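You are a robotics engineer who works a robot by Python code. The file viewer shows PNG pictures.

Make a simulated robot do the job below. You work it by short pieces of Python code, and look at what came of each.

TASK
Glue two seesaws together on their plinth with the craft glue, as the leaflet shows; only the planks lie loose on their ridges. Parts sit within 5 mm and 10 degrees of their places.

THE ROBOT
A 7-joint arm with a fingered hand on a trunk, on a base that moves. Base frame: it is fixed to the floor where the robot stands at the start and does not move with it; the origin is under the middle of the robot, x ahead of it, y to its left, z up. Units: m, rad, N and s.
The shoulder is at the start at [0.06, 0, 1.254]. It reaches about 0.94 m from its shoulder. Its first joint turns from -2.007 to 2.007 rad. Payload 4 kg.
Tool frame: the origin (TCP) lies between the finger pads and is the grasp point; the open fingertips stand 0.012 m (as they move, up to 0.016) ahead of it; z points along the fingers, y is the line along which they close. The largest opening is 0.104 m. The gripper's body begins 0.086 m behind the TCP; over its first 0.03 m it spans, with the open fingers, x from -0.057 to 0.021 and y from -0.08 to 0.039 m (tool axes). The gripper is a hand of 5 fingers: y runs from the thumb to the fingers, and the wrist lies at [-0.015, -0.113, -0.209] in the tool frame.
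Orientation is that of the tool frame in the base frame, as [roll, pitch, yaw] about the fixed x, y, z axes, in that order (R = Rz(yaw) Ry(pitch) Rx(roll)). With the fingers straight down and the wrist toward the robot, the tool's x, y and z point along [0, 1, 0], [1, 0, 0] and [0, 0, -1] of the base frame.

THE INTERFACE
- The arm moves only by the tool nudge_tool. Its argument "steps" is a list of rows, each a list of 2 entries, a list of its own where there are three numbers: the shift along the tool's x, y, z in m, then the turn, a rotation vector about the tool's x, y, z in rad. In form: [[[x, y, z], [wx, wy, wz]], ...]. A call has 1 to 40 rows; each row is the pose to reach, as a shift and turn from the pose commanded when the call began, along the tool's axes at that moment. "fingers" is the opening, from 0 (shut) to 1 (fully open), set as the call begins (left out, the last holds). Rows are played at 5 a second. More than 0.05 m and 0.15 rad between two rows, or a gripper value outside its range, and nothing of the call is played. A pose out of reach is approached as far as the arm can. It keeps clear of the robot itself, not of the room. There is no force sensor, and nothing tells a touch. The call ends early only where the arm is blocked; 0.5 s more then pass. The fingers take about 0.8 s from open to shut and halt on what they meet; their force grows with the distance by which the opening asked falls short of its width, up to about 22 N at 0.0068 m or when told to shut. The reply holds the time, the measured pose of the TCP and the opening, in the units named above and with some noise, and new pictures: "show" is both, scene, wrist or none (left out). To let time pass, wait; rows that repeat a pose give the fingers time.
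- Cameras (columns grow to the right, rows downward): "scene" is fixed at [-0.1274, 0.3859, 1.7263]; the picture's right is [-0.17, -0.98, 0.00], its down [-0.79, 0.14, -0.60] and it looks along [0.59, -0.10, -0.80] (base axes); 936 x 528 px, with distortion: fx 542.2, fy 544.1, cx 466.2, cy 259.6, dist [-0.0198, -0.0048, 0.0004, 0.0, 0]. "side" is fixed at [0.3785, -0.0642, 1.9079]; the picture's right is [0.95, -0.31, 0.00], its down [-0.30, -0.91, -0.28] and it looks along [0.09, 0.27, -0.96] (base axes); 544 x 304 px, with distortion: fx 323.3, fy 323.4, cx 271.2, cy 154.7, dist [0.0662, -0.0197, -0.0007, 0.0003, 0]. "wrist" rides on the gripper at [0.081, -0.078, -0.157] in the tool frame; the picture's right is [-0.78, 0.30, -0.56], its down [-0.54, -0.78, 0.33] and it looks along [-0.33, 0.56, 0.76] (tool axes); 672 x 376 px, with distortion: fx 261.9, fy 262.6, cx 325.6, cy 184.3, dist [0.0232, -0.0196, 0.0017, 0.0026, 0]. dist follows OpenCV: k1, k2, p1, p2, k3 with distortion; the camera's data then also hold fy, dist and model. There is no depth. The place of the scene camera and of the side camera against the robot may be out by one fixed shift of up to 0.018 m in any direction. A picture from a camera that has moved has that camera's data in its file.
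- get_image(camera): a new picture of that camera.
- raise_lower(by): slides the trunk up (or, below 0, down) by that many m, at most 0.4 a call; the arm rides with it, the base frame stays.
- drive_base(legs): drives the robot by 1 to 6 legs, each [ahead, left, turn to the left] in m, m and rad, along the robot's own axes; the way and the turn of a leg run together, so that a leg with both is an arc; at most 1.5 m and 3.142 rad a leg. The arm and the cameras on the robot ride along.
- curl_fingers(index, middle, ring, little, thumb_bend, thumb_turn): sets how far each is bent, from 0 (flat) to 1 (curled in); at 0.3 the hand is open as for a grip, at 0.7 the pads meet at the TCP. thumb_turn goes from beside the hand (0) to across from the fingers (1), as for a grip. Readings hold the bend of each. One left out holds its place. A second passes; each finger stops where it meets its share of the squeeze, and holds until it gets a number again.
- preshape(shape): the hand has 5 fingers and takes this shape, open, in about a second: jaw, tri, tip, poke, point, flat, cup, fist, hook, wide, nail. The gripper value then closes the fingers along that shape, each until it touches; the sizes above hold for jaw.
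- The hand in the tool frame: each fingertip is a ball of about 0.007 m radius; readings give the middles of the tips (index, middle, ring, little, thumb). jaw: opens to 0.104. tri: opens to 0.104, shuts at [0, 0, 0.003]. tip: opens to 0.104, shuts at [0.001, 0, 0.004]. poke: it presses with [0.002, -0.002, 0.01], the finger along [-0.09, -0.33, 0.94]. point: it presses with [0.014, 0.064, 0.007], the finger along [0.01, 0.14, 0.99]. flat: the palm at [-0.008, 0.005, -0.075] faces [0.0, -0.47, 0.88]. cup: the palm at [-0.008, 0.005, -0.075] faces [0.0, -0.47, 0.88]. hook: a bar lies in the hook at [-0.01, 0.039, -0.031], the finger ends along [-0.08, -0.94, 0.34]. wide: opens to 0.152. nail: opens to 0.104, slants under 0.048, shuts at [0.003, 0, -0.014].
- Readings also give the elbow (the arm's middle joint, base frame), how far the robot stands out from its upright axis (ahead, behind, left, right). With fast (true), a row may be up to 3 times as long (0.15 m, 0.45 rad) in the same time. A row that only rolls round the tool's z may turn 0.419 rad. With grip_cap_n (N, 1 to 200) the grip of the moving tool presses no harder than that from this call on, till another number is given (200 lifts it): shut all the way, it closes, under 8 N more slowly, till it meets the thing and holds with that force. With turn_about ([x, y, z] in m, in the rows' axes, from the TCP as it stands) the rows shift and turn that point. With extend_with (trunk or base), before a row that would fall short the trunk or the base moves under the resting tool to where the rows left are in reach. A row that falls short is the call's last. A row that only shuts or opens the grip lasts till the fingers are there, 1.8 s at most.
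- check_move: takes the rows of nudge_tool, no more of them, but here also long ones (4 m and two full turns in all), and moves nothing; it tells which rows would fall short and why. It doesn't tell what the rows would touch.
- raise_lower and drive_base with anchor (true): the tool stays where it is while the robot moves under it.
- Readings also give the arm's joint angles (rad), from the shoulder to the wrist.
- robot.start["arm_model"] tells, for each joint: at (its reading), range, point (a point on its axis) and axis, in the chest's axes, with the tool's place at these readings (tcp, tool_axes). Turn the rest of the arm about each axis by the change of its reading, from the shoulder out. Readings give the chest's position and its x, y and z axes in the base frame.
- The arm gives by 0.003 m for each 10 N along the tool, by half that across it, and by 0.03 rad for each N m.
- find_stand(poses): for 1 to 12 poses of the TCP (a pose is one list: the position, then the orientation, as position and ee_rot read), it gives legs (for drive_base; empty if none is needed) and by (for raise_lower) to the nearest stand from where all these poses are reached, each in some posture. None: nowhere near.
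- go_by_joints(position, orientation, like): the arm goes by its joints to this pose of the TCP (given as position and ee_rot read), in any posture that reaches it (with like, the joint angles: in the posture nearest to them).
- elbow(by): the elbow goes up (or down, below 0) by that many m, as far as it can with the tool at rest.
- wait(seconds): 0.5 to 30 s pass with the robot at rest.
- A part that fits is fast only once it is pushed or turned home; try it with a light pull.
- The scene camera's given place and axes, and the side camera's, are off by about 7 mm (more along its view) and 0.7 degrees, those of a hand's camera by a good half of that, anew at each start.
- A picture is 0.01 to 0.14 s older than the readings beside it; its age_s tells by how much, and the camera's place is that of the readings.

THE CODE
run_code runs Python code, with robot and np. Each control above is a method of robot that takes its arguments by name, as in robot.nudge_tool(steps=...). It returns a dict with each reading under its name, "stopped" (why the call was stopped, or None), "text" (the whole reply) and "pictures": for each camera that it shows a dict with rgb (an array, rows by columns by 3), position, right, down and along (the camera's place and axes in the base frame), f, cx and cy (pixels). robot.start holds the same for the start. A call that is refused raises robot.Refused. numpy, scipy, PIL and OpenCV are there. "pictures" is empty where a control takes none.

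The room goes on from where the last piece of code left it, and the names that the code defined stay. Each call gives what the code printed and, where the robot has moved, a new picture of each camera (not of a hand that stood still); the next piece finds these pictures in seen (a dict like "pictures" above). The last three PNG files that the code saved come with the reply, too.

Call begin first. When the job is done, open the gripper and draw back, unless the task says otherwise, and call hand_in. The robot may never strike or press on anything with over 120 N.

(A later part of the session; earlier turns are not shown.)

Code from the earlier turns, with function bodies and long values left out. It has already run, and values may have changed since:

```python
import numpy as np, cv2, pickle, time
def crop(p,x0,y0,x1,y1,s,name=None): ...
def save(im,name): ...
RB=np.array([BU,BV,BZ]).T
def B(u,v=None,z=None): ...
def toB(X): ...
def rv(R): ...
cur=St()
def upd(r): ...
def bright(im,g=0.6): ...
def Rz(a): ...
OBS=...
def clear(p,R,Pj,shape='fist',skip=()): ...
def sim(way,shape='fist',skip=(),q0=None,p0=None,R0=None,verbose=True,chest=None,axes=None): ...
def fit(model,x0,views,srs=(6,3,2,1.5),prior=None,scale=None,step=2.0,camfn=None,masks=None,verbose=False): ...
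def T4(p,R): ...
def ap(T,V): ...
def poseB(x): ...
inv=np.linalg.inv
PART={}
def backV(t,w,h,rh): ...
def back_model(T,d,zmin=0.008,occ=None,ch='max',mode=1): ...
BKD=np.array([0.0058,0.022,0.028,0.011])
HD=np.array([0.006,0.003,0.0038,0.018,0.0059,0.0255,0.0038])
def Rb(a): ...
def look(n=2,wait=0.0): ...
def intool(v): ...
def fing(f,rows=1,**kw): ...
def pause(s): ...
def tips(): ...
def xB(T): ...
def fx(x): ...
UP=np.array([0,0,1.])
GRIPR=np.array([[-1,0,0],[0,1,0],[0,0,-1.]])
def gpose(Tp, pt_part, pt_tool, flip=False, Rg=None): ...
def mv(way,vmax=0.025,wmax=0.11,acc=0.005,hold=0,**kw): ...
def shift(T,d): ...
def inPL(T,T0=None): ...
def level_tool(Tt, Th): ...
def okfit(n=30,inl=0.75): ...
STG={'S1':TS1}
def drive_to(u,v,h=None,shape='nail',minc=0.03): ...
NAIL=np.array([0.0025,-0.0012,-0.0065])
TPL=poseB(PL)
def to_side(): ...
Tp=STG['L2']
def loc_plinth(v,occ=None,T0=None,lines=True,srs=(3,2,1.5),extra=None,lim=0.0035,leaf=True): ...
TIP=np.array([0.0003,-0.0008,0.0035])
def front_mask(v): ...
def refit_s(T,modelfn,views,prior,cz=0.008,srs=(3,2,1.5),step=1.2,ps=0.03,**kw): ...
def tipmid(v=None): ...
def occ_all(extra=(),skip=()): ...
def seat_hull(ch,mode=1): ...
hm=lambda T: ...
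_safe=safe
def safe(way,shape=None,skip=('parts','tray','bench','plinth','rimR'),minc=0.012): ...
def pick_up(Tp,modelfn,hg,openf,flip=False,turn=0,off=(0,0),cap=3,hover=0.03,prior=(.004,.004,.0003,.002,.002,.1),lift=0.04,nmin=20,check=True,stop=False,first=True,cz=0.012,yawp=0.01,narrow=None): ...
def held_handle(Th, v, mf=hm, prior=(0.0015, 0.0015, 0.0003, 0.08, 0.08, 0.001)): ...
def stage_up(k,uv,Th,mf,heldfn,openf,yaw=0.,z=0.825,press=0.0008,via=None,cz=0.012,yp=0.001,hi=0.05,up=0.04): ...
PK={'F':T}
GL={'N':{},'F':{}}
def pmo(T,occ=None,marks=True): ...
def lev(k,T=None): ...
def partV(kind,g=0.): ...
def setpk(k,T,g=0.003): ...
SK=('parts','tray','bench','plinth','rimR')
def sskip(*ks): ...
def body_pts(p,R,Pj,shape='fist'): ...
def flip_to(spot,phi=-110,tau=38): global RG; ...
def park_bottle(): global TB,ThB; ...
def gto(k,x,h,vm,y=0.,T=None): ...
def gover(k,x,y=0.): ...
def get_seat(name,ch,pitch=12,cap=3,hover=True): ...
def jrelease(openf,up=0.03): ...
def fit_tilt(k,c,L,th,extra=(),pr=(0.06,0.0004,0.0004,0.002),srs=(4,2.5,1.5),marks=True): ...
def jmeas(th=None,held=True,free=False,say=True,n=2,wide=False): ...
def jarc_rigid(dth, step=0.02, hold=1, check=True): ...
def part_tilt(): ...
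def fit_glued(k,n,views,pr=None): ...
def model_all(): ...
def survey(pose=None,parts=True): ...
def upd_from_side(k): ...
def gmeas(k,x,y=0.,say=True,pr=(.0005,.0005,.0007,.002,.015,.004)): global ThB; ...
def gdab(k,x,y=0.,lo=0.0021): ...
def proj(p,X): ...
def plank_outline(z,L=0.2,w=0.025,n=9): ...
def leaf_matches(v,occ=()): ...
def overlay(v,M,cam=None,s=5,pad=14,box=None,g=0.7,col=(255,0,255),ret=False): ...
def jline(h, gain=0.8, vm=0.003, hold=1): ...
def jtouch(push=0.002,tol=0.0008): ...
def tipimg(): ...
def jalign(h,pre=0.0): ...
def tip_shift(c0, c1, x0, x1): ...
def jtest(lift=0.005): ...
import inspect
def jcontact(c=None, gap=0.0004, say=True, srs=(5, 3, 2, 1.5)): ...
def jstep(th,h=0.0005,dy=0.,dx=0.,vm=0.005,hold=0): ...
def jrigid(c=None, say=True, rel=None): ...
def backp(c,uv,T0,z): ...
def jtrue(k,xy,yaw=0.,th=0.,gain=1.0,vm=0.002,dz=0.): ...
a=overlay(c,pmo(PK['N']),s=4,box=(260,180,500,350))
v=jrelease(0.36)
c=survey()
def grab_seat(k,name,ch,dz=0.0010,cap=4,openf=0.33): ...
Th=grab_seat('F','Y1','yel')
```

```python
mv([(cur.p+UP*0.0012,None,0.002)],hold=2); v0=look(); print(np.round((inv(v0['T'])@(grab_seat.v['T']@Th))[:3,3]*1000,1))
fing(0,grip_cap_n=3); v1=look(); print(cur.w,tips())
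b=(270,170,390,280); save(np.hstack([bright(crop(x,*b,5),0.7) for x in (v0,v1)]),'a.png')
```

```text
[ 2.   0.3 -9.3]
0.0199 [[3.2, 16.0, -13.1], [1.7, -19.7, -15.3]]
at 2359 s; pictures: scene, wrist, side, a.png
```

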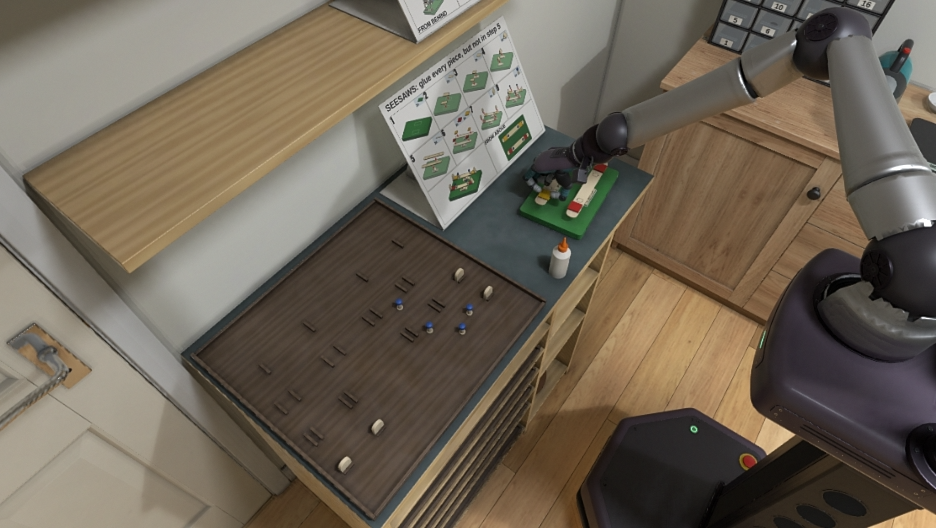

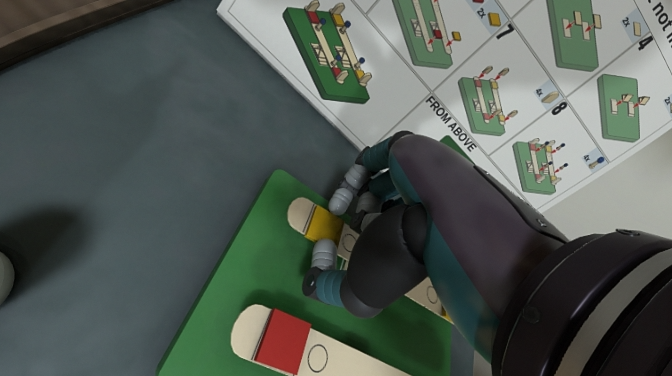

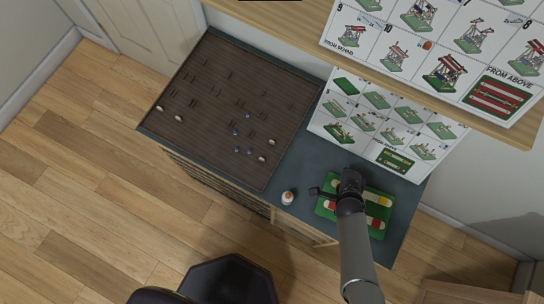

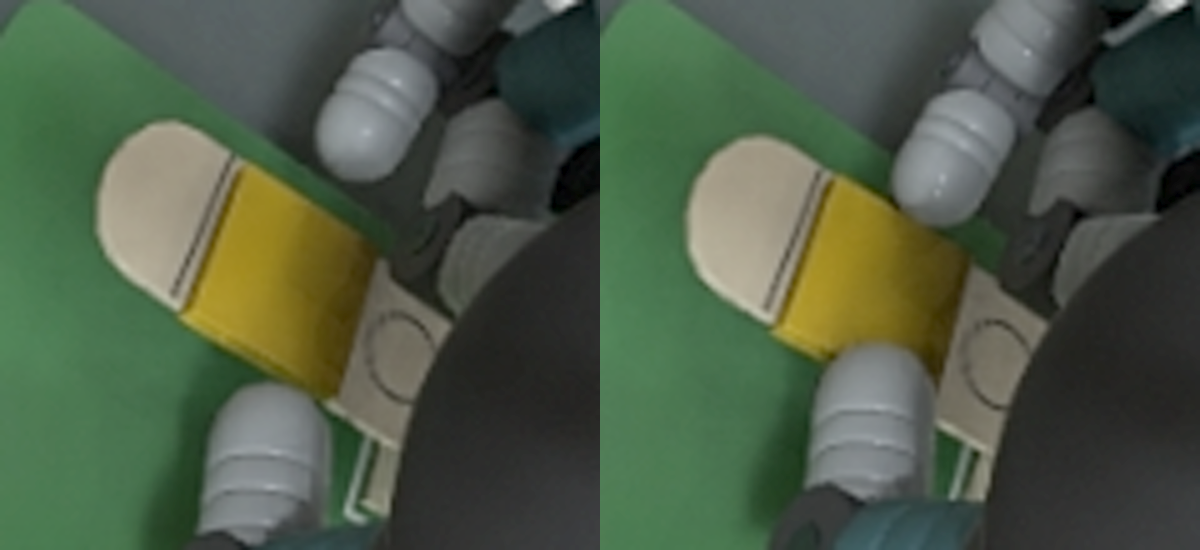

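```python
ex=TPL[:3,0]; ey=TPL[:3,1]; p0=cur.p.copy()
mv([(p0-ex*0.003+UP*0.001,None,0.002)],hold=2); v2=look()
mv([(p0+ey*0.002+UP*0.001,None,0.002)],hold=2); v3=look()
save(np.hstack([bright(crop(x,*b,4),0.7) for x in (v1,v2,v3)]),'a.png')
for x in (v1,v2,v3):
    c=loc_plinth(x,occ=occ_all()); T=fit_tilt('F',c,lev('F'),0,[],pr=(0.004,0.004,0.004,0.06),srs=(6,4,2,1.5)); print(inPL(T),fit.n,round(fit.inl,2),np.round(inv(c['T'])@T@[-0.09,0,0,1]*1000,1)[:3])
```

```text
[1.4, 38.1, 26.1, 1.1, -0.0, 0.0] 48 1.0 [23.2 -0.9 -4.9]
[-1.3, 38.9, 26.1, 1.1, -0.0, 0.0] 49 0.98 [22.7 -0.1 -3.4]
[1.7, 39.4, 26.1, 0.3, -0.0, 0.0] 52 0.98 [22.7  0.2 -3.5]
at 2361 s; pictures: scene, wrist, side, a.png
```

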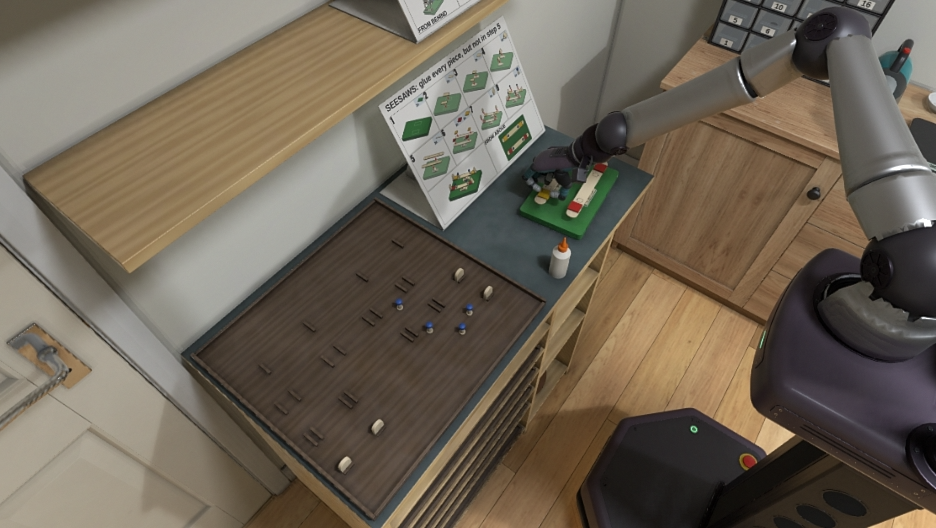

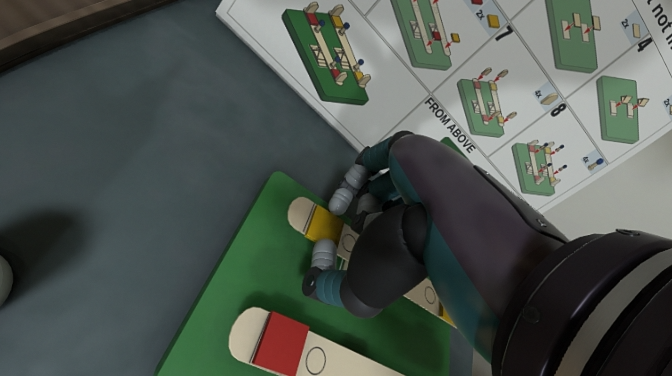

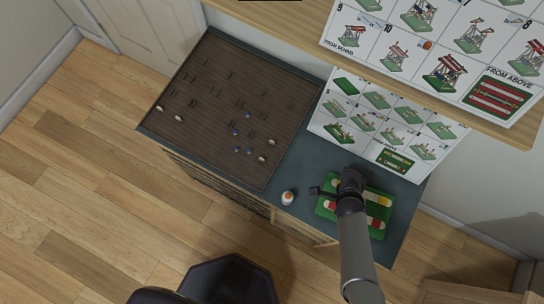

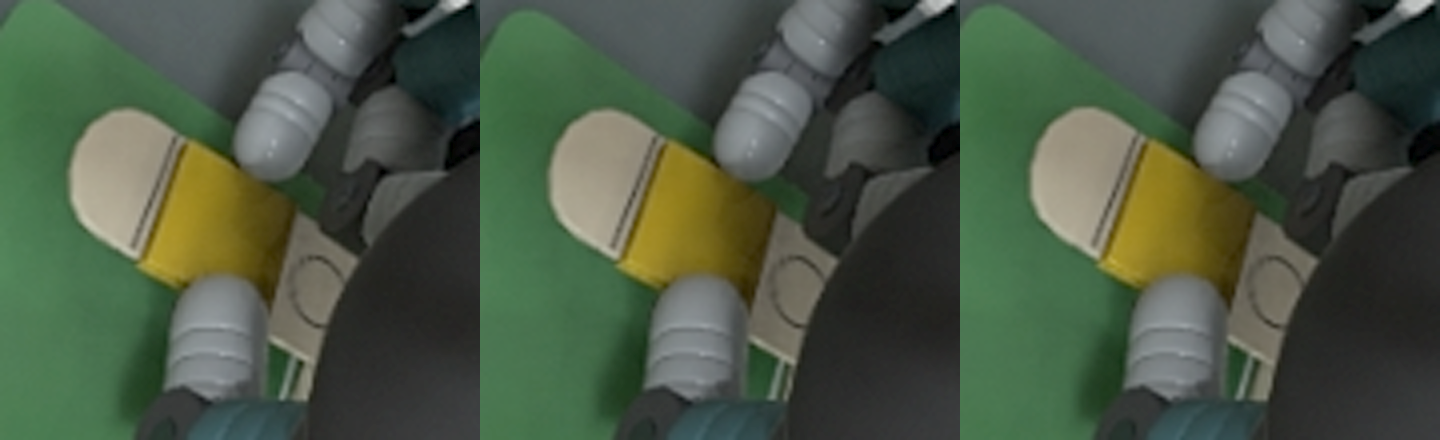

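```python
mv([(cur.p-ey*0.001-UP*0.0005,None,0.002)],hold=1); fing(0.36); mv([(cur.p+UP*0.012,None,0.005),(cur.p+UP*0.03,None,0.01)])
c=survey()
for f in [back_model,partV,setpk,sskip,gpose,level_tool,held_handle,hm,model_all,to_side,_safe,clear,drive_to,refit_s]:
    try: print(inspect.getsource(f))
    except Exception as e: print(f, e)
print(BKD,HD,TIP,NAIL,GRIPR); print({k:(type(v),len(v)) for k,v in OBS.items()}); print(STG.keys(),PART.keys())
```

```text
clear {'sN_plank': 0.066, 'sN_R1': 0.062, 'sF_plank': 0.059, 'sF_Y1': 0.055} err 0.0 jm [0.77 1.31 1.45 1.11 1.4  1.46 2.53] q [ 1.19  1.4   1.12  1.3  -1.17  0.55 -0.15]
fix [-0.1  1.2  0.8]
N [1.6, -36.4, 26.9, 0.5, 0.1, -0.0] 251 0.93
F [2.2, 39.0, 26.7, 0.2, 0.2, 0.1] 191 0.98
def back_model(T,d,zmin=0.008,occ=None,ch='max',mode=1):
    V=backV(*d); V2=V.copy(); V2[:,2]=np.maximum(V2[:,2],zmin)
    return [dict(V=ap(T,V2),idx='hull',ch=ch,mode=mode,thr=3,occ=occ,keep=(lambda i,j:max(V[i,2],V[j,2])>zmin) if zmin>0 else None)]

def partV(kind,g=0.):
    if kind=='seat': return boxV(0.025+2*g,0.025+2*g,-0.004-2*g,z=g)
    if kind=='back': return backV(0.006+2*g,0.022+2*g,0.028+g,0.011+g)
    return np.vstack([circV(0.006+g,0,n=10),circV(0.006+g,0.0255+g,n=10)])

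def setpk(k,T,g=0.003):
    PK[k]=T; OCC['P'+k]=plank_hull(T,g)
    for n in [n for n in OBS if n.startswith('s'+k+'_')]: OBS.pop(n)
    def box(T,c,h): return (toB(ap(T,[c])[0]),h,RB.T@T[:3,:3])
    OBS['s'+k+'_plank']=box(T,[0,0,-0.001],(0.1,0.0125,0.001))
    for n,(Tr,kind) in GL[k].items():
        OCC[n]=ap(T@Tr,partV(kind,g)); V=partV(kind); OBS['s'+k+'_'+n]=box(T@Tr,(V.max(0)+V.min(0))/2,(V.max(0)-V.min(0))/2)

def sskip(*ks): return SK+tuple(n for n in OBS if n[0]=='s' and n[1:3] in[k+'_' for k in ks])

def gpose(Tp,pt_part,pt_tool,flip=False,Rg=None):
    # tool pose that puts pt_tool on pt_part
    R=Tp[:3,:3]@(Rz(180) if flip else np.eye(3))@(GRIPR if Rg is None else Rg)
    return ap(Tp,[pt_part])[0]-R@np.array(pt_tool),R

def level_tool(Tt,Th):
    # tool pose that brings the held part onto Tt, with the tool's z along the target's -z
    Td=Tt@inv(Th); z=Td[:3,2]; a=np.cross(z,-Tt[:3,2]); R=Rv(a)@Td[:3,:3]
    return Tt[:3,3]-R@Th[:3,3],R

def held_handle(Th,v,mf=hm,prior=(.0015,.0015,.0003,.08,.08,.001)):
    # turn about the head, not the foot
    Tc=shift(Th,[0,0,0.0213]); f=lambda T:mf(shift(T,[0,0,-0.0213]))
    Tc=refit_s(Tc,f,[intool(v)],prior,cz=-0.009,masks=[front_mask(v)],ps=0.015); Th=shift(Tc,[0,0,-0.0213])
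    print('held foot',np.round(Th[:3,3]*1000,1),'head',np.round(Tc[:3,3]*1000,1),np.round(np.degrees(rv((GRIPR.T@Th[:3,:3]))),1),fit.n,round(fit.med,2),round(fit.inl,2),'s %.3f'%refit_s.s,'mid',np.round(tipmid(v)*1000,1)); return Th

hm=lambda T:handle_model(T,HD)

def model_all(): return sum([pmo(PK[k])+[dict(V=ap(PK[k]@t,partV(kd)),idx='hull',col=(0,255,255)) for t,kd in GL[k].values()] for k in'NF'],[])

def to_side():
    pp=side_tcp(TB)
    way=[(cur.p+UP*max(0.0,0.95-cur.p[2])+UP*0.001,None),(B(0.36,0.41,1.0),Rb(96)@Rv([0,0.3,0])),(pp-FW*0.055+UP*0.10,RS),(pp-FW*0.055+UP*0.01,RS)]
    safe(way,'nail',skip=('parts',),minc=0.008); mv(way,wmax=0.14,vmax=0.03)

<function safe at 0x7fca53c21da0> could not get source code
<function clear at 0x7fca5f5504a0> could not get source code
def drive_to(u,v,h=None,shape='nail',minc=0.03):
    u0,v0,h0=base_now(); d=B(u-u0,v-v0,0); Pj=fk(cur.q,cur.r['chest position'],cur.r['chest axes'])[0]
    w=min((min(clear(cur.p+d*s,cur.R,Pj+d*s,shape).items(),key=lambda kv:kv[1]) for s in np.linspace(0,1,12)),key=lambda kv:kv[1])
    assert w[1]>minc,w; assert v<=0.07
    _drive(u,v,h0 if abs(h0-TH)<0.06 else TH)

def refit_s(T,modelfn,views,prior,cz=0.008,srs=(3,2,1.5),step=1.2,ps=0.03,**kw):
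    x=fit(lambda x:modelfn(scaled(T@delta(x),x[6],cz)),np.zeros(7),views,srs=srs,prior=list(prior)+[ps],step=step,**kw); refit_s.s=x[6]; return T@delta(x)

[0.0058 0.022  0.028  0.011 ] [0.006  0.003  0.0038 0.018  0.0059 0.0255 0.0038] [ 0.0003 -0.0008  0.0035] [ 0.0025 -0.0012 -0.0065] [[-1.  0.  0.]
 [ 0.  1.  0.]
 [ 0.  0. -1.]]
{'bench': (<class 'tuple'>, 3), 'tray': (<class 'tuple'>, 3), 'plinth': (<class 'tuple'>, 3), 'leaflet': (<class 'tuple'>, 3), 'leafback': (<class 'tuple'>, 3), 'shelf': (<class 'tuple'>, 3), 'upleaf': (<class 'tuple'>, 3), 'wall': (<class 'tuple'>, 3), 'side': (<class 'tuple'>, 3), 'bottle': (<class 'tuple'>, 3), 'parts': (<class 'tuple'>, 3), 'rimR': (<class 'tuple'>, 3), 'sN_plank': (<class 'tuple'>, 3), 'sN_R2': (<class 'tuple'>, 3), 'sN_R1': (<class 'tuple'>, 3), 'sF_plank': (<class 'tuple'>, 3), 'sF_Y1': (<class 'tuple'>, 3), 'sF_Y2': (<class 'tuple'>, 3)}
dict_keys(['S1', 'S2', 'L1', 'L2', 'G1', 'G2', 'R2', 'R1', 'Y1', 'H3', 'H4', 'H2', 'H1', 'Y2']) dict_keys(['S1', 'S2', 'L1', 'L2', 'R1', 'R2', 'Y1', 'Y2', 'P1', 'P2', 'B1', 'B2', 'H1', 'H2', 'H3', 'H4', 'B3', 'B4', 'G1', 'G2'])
at 2368 s; pictures: scene, wrist, side
```

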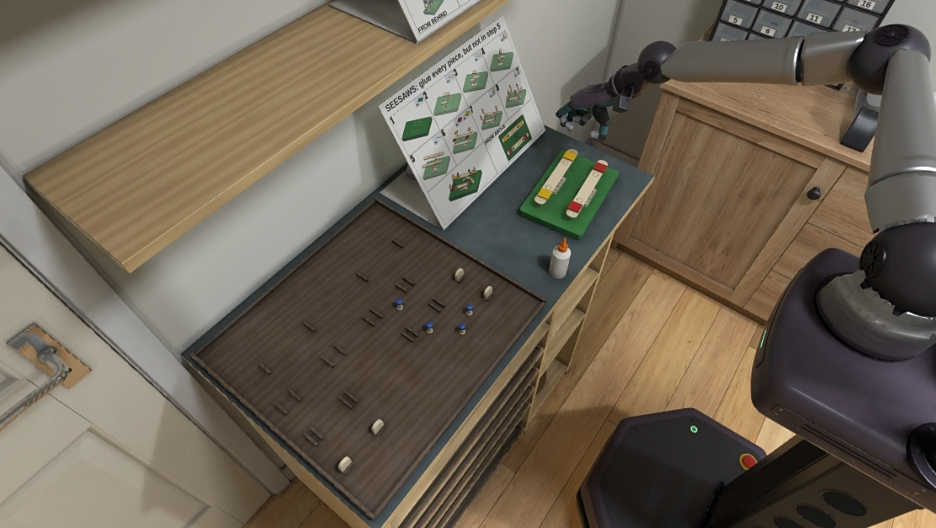

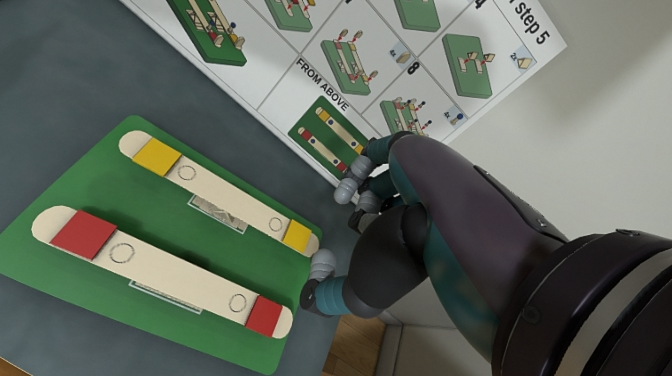

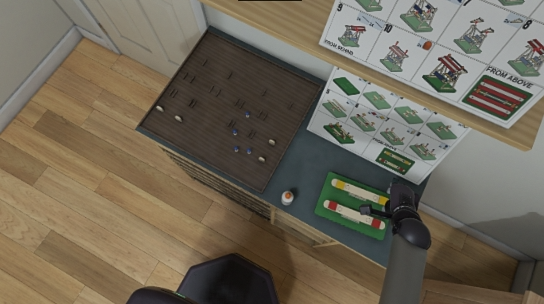

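```python
GL['F']['Y1']=(T4([-0.0706,-0.0018,0.004],Rz(0.6)),'seat'); setpk('F',PK['F'])
for n in ('B3','B4','B1','B2'): print(n,fx(xB(PART[n])))
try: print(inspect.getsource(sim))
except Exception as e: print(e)
print(SK, OBS['parts'], OBS['bottle'])
for n in ('B4','B3'):
    for flip in (False,True):
        p,R=gpose(PART[n],[0,0,0.014],TIP,flip)
        print(n,flip,'y axis',np.round(toB(R[:,1]),2))
        try: safe([(B(0.30,0.55,0.97),Rb(96)),(p+UP*0.07,R),(p,R)],'pt',minc=-1)
        except Exception as e: print('  ',str(e)[:200])
```

```text
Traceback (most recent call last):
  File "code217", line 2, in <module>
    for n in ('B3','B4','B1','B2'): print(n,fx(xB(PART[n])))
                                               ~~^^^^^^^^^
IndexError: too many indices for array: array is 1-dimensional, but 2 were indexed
at 2368 s; pictures: none, as the robot has not moved
```

```python
for n in ('B3','B4','B1','B2'): print(n,PART[n]); STG[n]=poseB(PART[n][:4]) 
print(SK, OBS['parts'], OBS['bottle'])
for n in ('B4','B3'):
    print(fx(xB(STG[n])))
    for flip in (False,True):
        p,R=gpose(STG[n],[0,0,0.014],TIP,flip)
        print(n,flip,'y axis',np.round(toB(R[:,1]),2))
        try: safe([(B(0.30,0.55,0.97),Rb(96)),(p+UP*0.07,R),(p,R)],'pt',minc=-1)
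        except Exception as e: print('  ',str(e)[:200])
```

```text
B3 [0.1387 0.4997 0.825  1.565 ]
B4 [0.139  0.5714 0.825  1.5561]
B1 [-0.1936  0.4914  0.825   1.5668]
B2 [-0.2717  0.4918  0.825   1.5666]
('parts', 'tray', 'bench', 'plinth', 'rimR') ((-0.055, 0.628, 0.84), (0.245, 0.225, 0.018), None) ((0.275, 0.423, 0.875), (0.018, 0.018, 0.057), None)
[0.139, 0.5714, 0.825, 89.2, 0.0, 0.0]
B4 False y axis [-1.    0.01  0.  ]
clear {'bottle': 0.065, 'sN_plank': 0.074, 'sN_R2': 0.076, 'sF_plank': 0.071, 'sF_Y1': 0.076, 'sF_Y2': 0.073} err 0.0001 jm [0.81 0.9  1.13 0.79 1.26 0.87 1.63] q [ 0.43  1.8   1.42  0.82 -0.98  1.09 -1.38]
B4 True y axis [ 1.   -0.01  0.  ]
clear {'bottle': 0.077, 'sN_plank': 0.074, 'sN_R2': 0.076, 'sF_plank': 0.071, 'sF_Y1': 0.076, 'sF_Y2': 0.073} err 0.0002 jm [0.81 1.13 1.5  0.67 1.02 0.44 0.62] q [-0.12  1.57  0.71  0.7  -1.34  1.49  2.38]
[0.1387, 0.4997, 0.825, 89.7, 0.0, 0.0]
B3 False y axis [-1.    0.01  0.  ]
clear {'bottle': 0.051, 'sN_plank': 0.074, 'sN_R2': 0.076, 'sF_plank': 0.071, 'sF_Y1': 0.076, 'sF_Y2': 0.073} err 0.0001 jm [0.81 0.93 1.19 1.02 1.26 1.   1.79] q [ 0.63  1.77  1.32  1.22 -1.05  0.95 -1.21]
B3 True y axis [ 1.   -0.01  0.  ]
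clear {'bottle': 0.059, 'sN_plank': 0.074, 'sN_R2': 0.076, 'sF_plank': 0.071, 'sF_Y1': 0.076, 'sF_Y2': 0.073} err 0.0001 jm [0.81 1.25 1.5  0.95 0.97 0.48 0.37] q [-0.03  1.45  0.73  1.12 -1.38  1.45  2.63]
at 2368 s; pictures: scene, wrist, side
```

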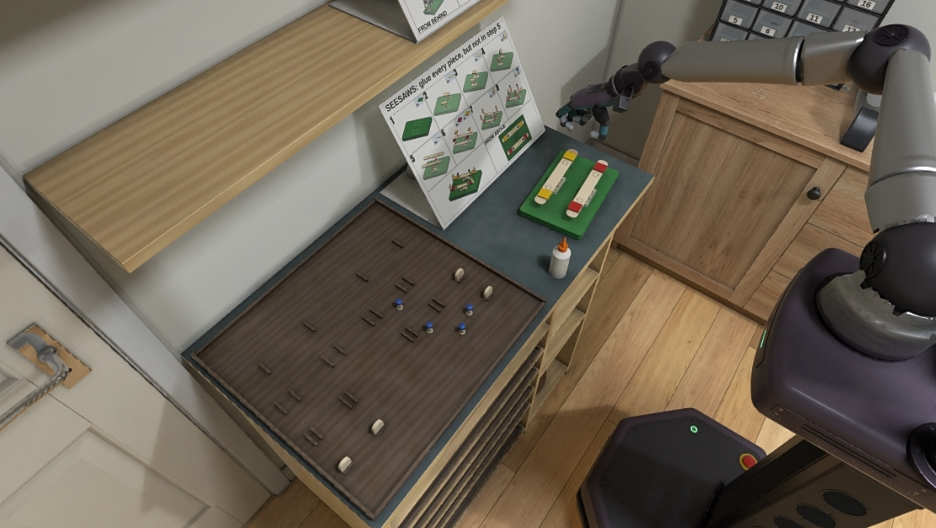

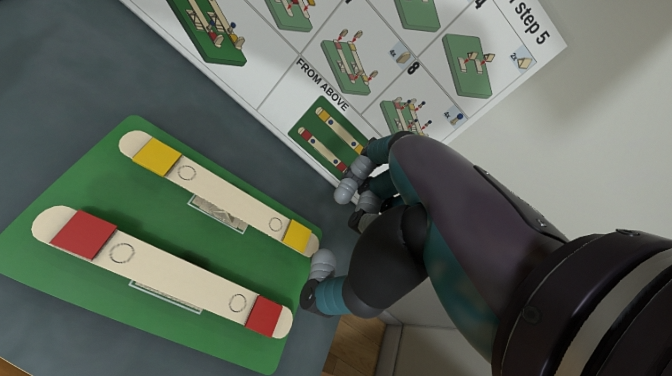

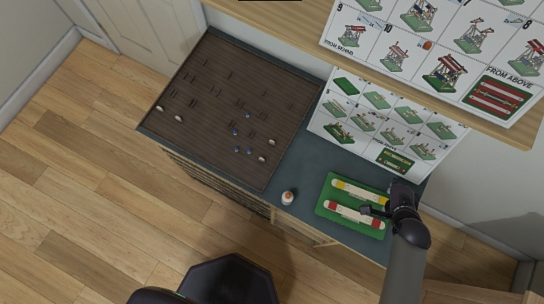

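```python
way=[(np.r_[cur.p[:2],0.97],None),(B(0.30,0.56,0.97),Rb(96))]; safe(way,minc=0.01); mv(way,vmax=0.035,wmax=0.14)
upd(robot.preshape(shape='tip')); fing(0.34)
bm=lambda T:back_model(T,BKD)
Tp,v=pick_up(STG['B4'],bm,0.014,0.34,stop=True,prior=(.005,.005,.0003,.002,.002,.05),cz=0.016)
save(overlay(v,bm(Tp),s=6,box=(240,150,400,310)),'a.png')
```

```text
clear {} err 0.0 jm [0.76 1.35 1.43 1.06 1.31 1.42 2.09] q [ 0.68  1.05  0.77  1.59 -1.56  0.33  0.92]
clear {} err 0.0002 jm [1.17 0.94 1.12 0.85 1.39 0.87 1.68] q [ 0.46  1.76  1.43  0.88 -0.99  1.11 -1.33]
Traceback (most recent call last):
  File "code219", line 4, in <module>
    Tp,v=pick_up(STG['B4'],bm,0.014,0.34,stop=True,prior=(.005,.005,.0003,.002,.002,.05),cz=0.016)
         ~~~~~~~^^^^^^^^^^^^^^^^^^^^^^^^^^^^^^^^^^^^^^^^^^^^^^^^^^^^^^^^^^^^^^^^^^^^^^^^^^^^^^^^^^
  File "code119", line 6, in pick_up
    Tp=refit_s(Tp,modelfn,[v],list(prior),srs=(4,3,2,1.5),cz=cz); okfit(nmin); print('hover',fx(xB(Tp)),fit.n,round(fit.med,2),cur.w); p,R=pose(Tp); pick_up.vh=v; pick_up.Tp=Tp
                                                                  ~~~~~^^^^^^
AssertionError: ('bad fit', 19, 1.0, 0.0649556950909922)
at 2380 s; pictures: scene, wrist, side
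```

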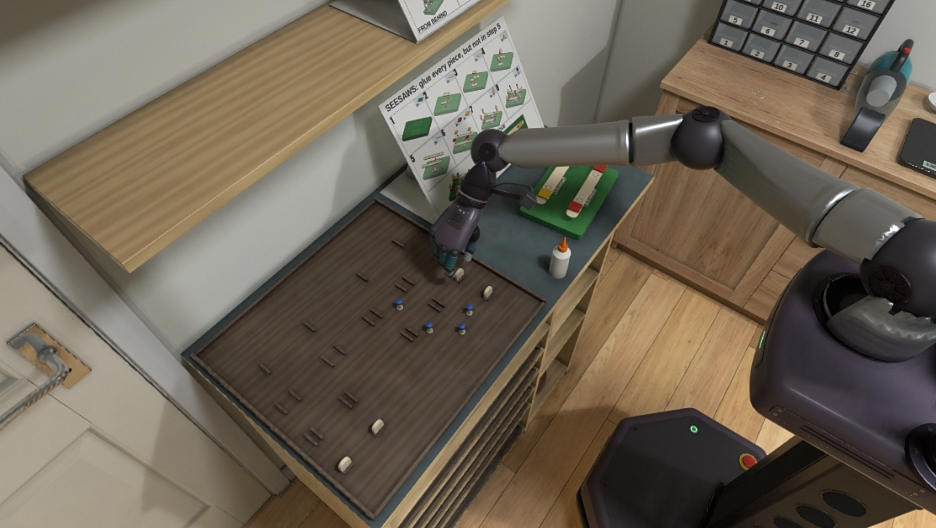

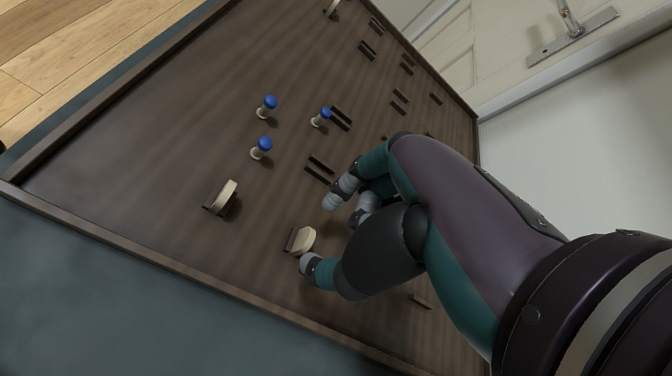

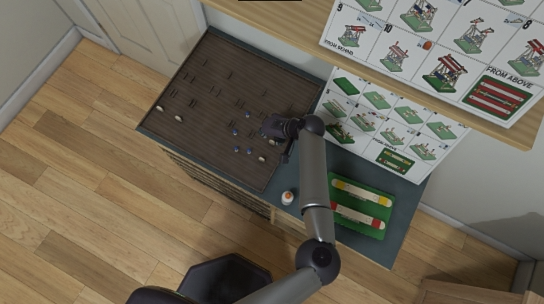

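```python
v=look(); Tp=refit_s(STG['B4'],bm,[v],[.005,.005,.0003,.002,.002,.05],srs=(4,3,2,1.5),cz=0.016); print(fx(xB(Tp)),fit.n,fit.inl,refit_s.s)
T3=refit_s(STG['B3'],bm,[v],[.005,.005,.0003,.002,.002,.05],srs=(4,3,2,1.5),cz=0.016); print(fx(xB(T3)),fit.n,fit.inl,refit_s.s)
save(overlay(v,bm(Tp)+bm(T3),s=7,box=(190,160,370,290)),'a.png')
```

```text
[0.1393, 0.5727, 0.825, 89.4, -0.0, -0.0] 19 1.0 0.00501049414485016
[0.139, 0.5005, 0.825, 90.1, 0.0, -0.0] 24 1.0 -0.0011189006423233288
at 2380 s; pictures: a.png
```

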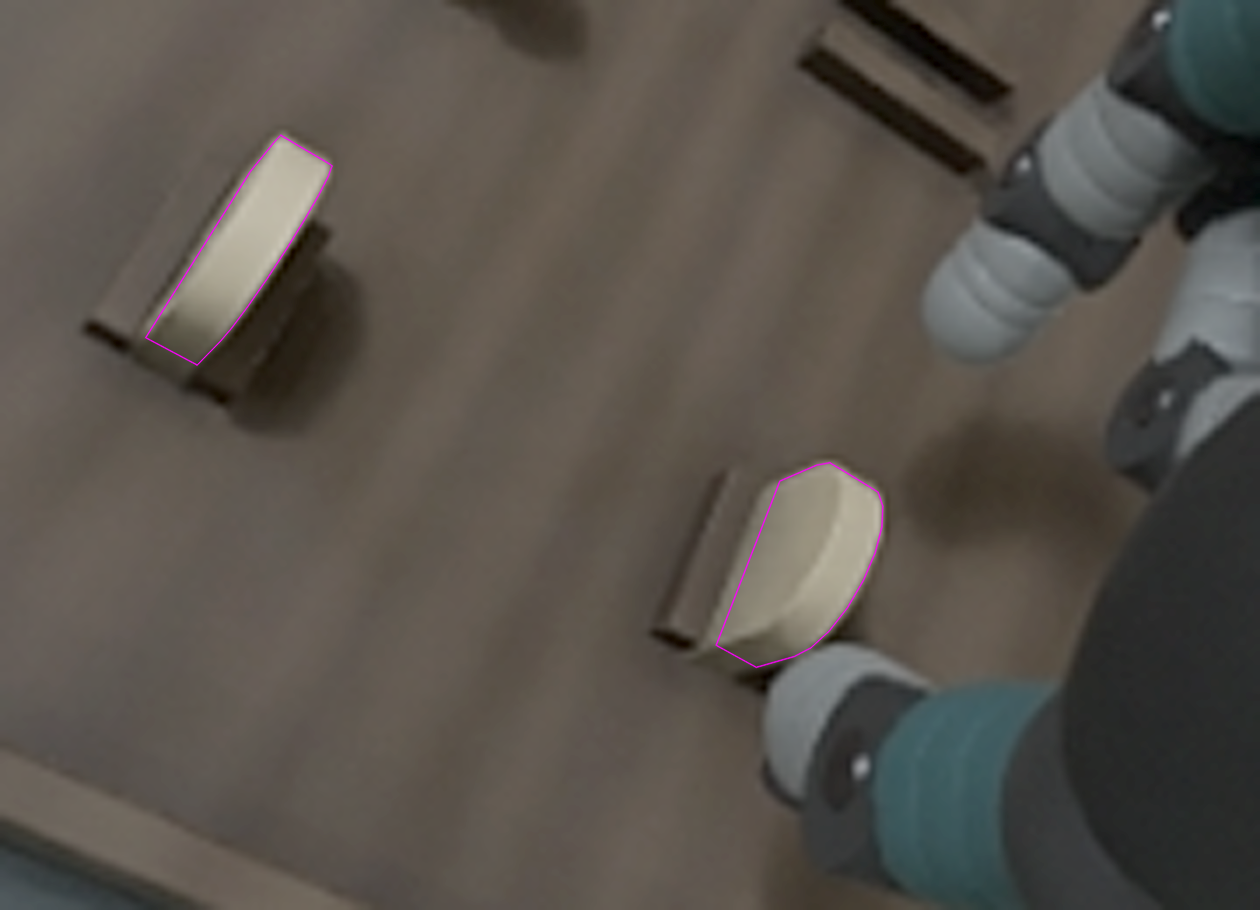

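```python
STG['B4']=Tp; STG['B3']=T3
Th,v=pick_up(Tp,bm,0.013,0.34,first=False,nmin=12,cap=3,prior=(.002,.002,.0003,.002,.002,.03),cz=0.016,off=(0,0))
bh=lambda T:back_model(T,BKD,zmin=0)
print(np.round(Th[:3,3]*1000,1)); b=(260,160,390,290)
save(np.hstack([overlay(x,bh(x['T']@Th),s=4,box=b) for x in (pick_up.va,pick_up.vb,v)]),'a.png')
```

```text
clear {} err 0.0001 jm [1.49 0.94 1.13 0.85 1.87 0.89 1.67] q [ 0.46  1.76  1.44  0.88 -0.99  1.11 -1.33]
hover [0.1398, 0.5724, 0.825, 89.7, -0.0, -0.0] 23 0.06 0.0363
low [ -0.9   0.3 -14. ]
at [ 0.9  0.3 -0.4]
at [ 0.3  0.1 -0.1]
w 0.0175 0.0173 [[0.7, 17.1, 4.2], [-0.7, -16.7, 3.2]]
[ 0.  -0.8 16.6]
at 2388 s; pictures: scene, wrist, side, a.png
```

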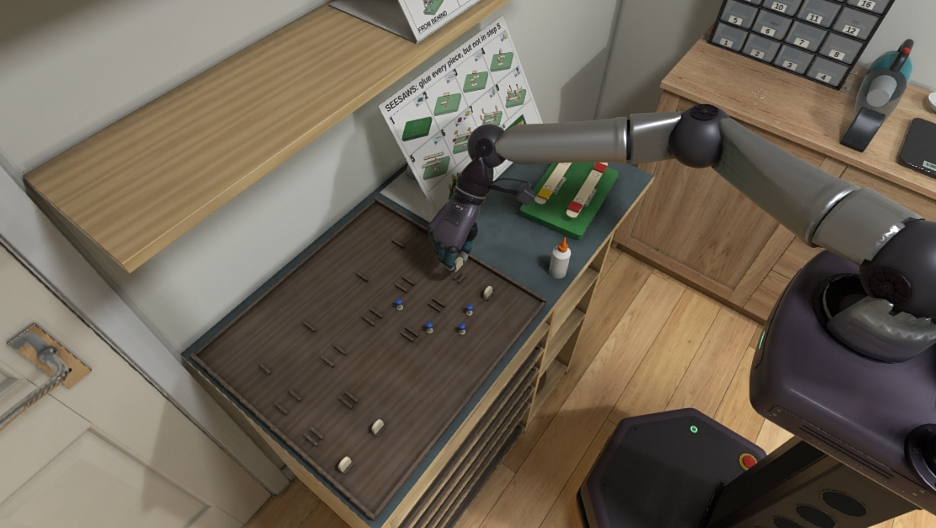

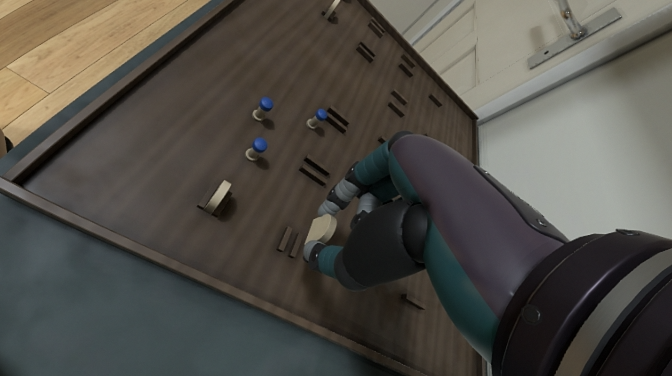

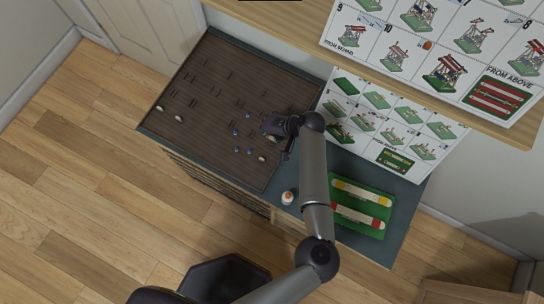

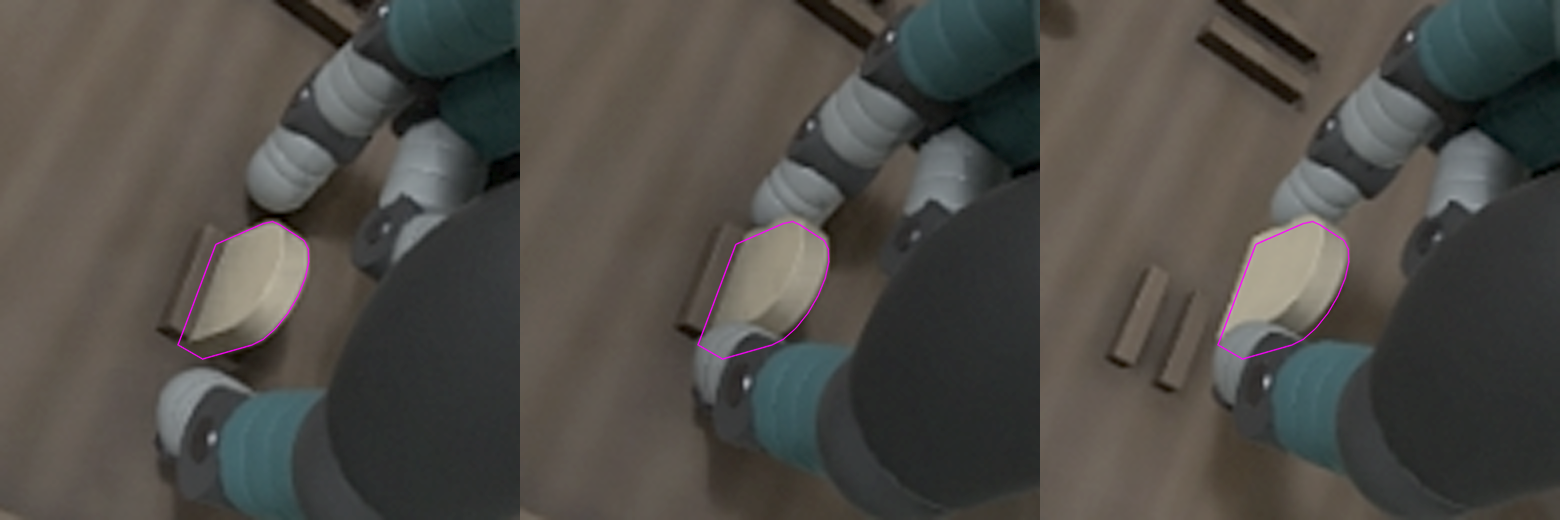

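```python
def bh(T,occ=None):
    V=ap(T,backV(*BKD)); n=13
    arc=[(n+i,n+i+1) for i in range(2,12)]; arc0=[(i,i+1) for i in range(2,12)]
    return [dict(V=V,idx='hull',ch='max',mode=0,thr=3,occ=occ)]
def held_back(Th,v,prior=(.0012,.0012,.0003,.03,.06,.05),hg=0.013,say=True):
    Tc=shift(Th,[0,0,hg]); f=lambda T:bh(shift(T,[0,0,-hg]))
    Tc=refit_s(Tc,f,[intool(v)],prior,cz=0.003,masks=[front_mask(v)],ps=0.01,step=0.7); Th=shift(Tc,[0,0,-hg])
    if say: print('held foot',np.round(Th[:3,3]*1000,1),'mid',np.round(Tc[:3,3]*1000,1),np.round(np.degrees(rv((GRIPR.T@Th[:3,:3]))),1),fit.n,round(fit.med,2),round(fit.inl,2),'s %.3f'%refit_s.s,'tips',np.round(tipmid(v)*1000,1))
    return Th
Th1=held_back(Th,v); pause(3); v2=look(); Th2=held_back(Th1,v2)
save(np.hstack([overlay(v,bh(v['T']@Th1),s=8,box=(285,185,365,275)),overlay(v2,bh(v2['T']@Th2),s=8,box=(285,185,365,275))]),'a.png')
```

```text
held foot [ 0.8  0.2 16.6] mid [0.7 0.1 3.6] [0.4 0.4 0.2] 81 0.06 1.0 s -0.002 tips [0.  0.2 3.7]
held foot [ 0.8  0.2 16.7] mid [0.7 0.2 3.7] [0.4 0.4 0.2] 81 0.06 1.0 s -0.002 tips [0.  0.2 3.7]
at 2391 s; pictures: scene, wrist, side, a.png
```

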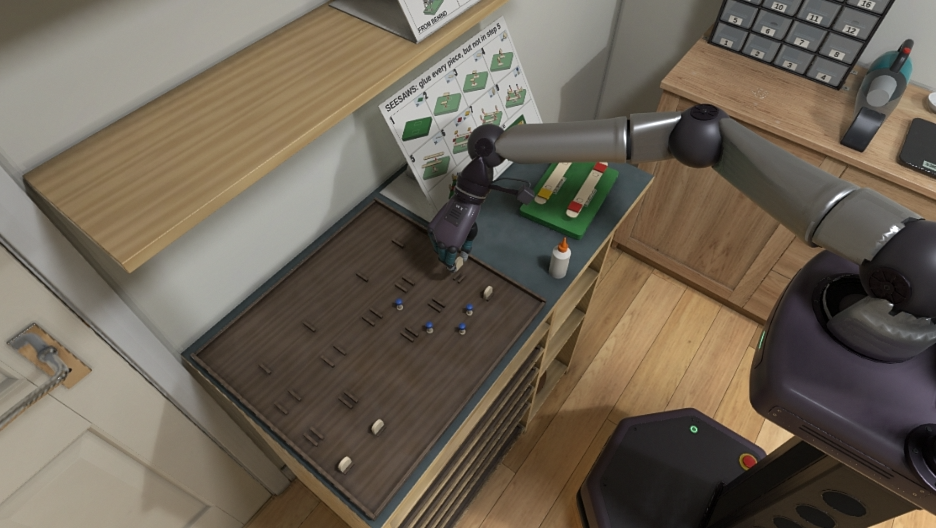

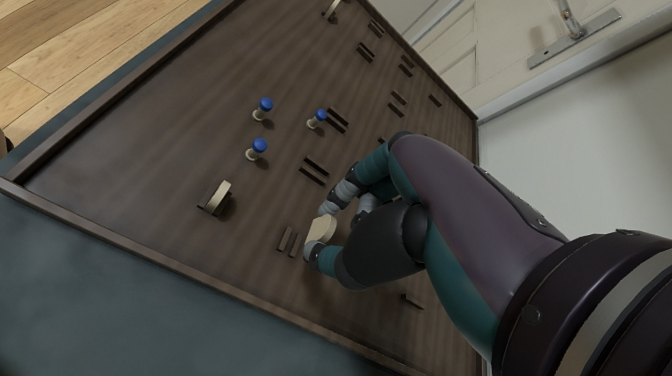

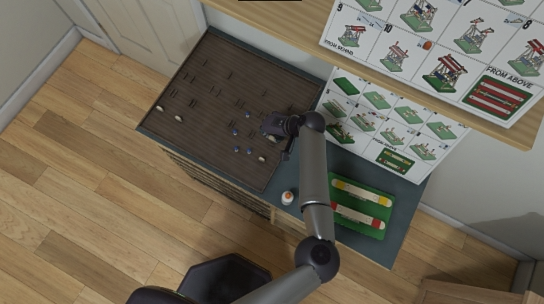

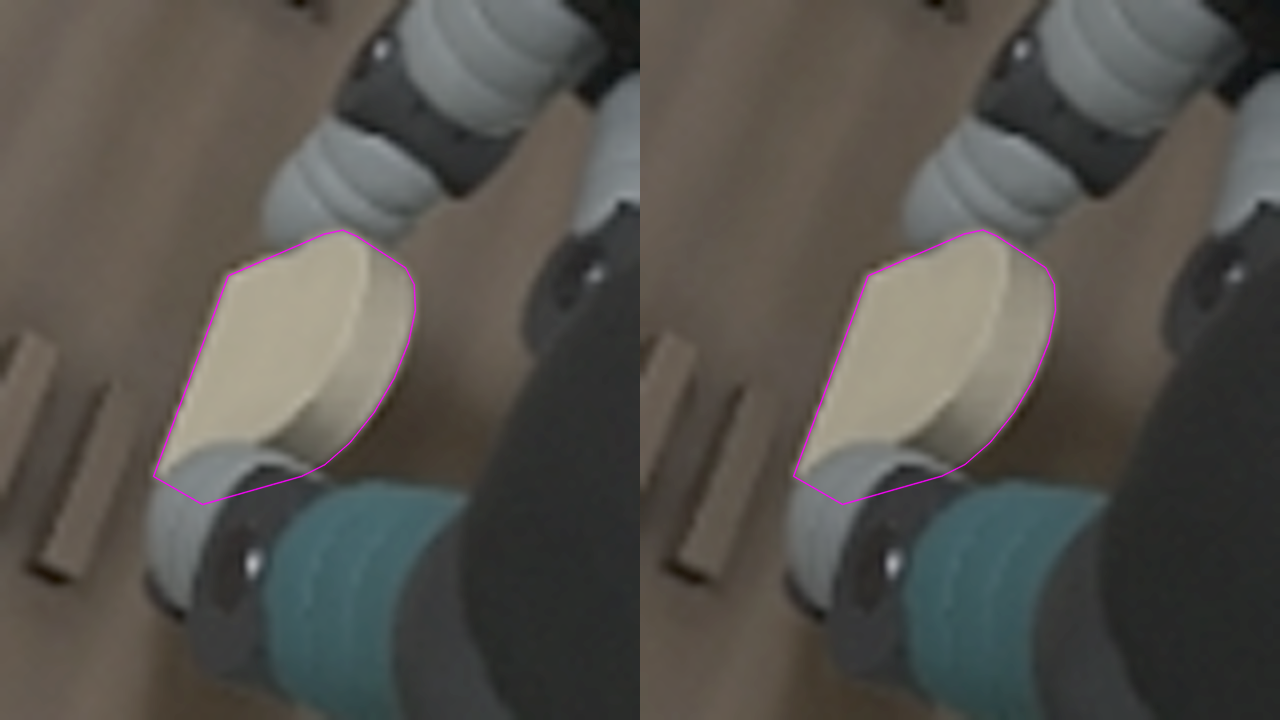

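```python
Th=Th2; bm0=lambda T:back_model(T,BKD,zmin=0)
v=stage_up('B4',(0.285,0.575),Th,bm0,held_back,0.34,yaw=6.4,z=0.8195,via=[(cur.p+UP*0.05,None)],cz=0.014,yp=0.08)
save(np.hstack([bright(crop(x,270,170,380,290,4),0.7) for x in (stage_up.va,stage_up.vb)]+[overlay(v,bm0(STG['B4']),s=4,box=(250,190,360,310))]),'a.png')
```

```text
clear {'leaflet': 0.071, 'shelf': 0.079, 'bottle': 0.051, 'sF_plank': 0.061, 'sF_Y1': 0.074} err 0.0002 jm [1.21 1.   1.1  0.89 0.81 0.84 1.72] q [ 0.61  1.35  0.73  1.44 -2.06  0.34  1.27]
held foot [ 0.1 -0.2 16.7] mid [ 0.2 -0.2  3.7] [ 0.3 -0.3  1.1] 60 0.1 1.0 s -0.004 tips [ 0.  -0.   3.3]
down [0.3 0.6 0.6]
held foot [-0.9  0.3 16.7] mid [-0.4  0.3  3.7] [ 0.2 -2.1  3.5] 61 0.18 0.92 s -0.005 tips [ 0.  -0.   3.3]
staged [0.2847, 0.5762, 0.8195, 7.7, -0.0, -0.1] 47 0.91 2401.3
at 2401 s; pictures: scene, wrist, side, a.png
```

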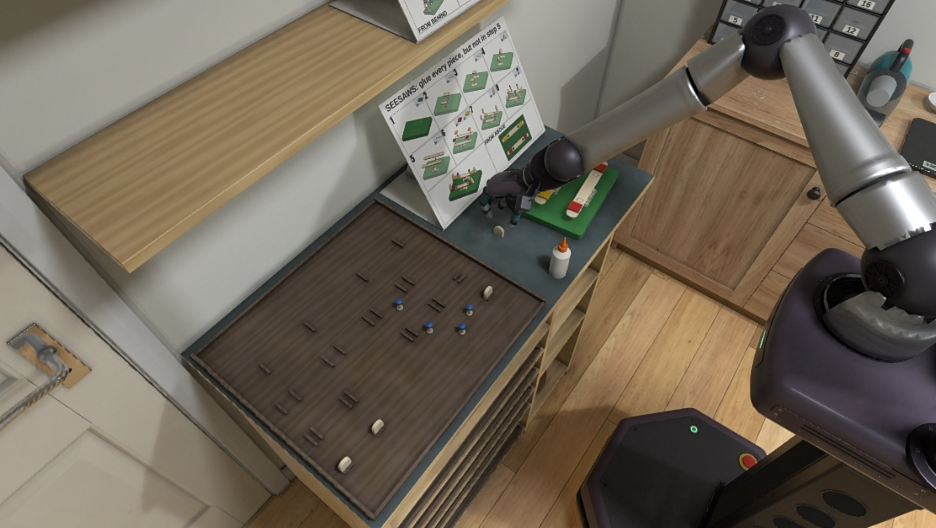

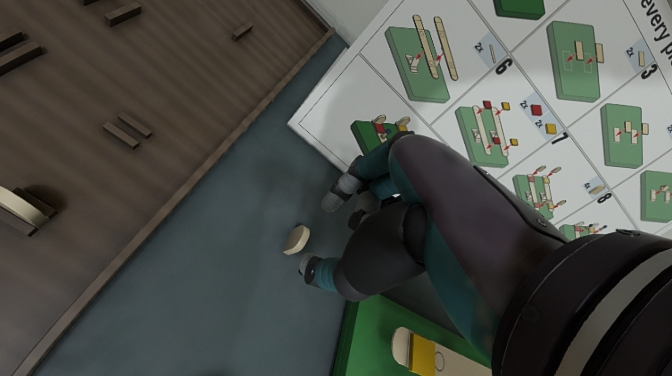

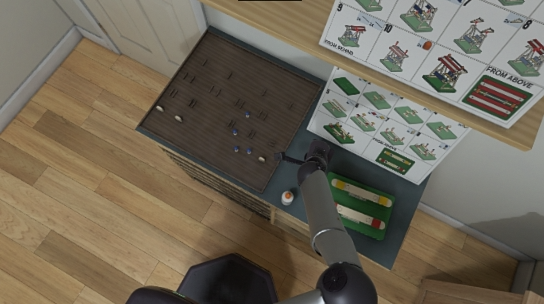

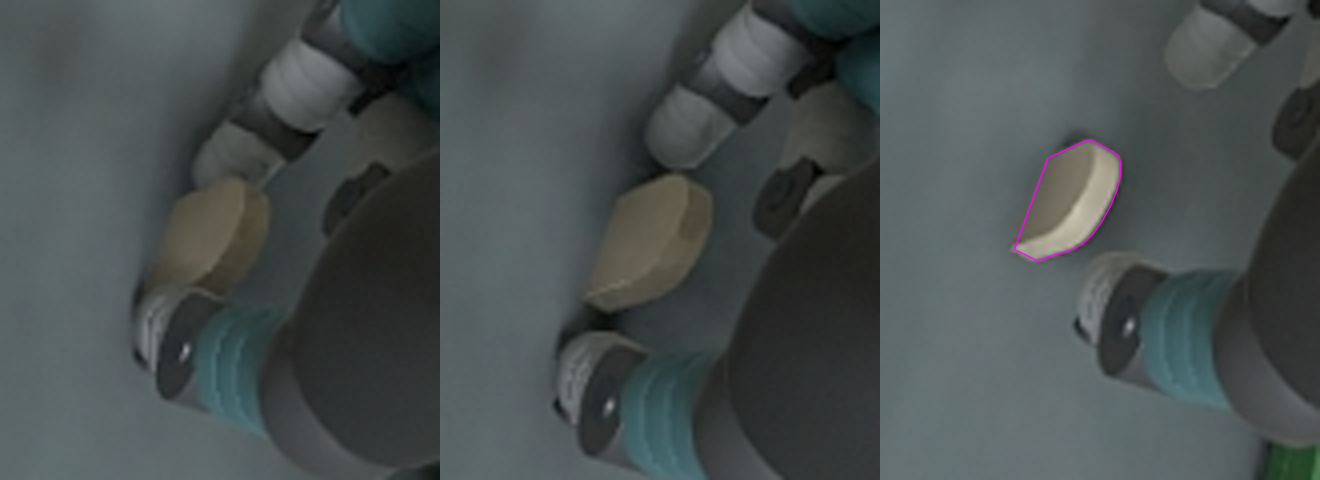

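```python
def setobs(n,T,kind):
    V=partV(kind); OBS['x'+n]=(toB(ap(T,[(V.max(0)+V.min(0))/2])[0]),(V.max(0)-V.min(0))/2,RB.T@T[:3,:3])
for n in('H1','H2','H3','H4'): setobs(n,STG[n],'handle')
setobs('B4',STG['B4'],'back')
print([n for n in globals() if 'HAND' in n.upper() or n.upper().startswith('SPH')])
for flip in (False,True):
    p,R=gpose(STG['B3'],[0,0,0.013],TIP,flip)
    try: safe([(B(0.25,0.55,0.97),Rb(96)),(p+UP*0.07,R),(p,R)],'pt',minc=-1)
    except Exception as e: print('  ',str(e)[:200])
```

```text
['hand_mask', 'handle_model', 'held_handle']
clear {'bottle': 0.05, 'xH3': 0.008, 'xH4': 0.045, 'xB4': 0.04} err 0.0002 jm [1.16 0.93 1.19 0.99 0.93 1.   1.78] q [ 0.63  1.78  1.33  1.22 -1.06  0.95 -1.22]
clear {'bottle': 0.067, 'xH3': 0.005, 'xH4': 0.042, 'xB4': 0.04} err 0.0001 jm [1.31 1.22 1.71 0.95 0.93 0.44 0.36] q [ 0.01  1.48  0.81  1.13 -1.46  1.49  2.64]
at 2401 s; pictures: scene, wrist, side
```

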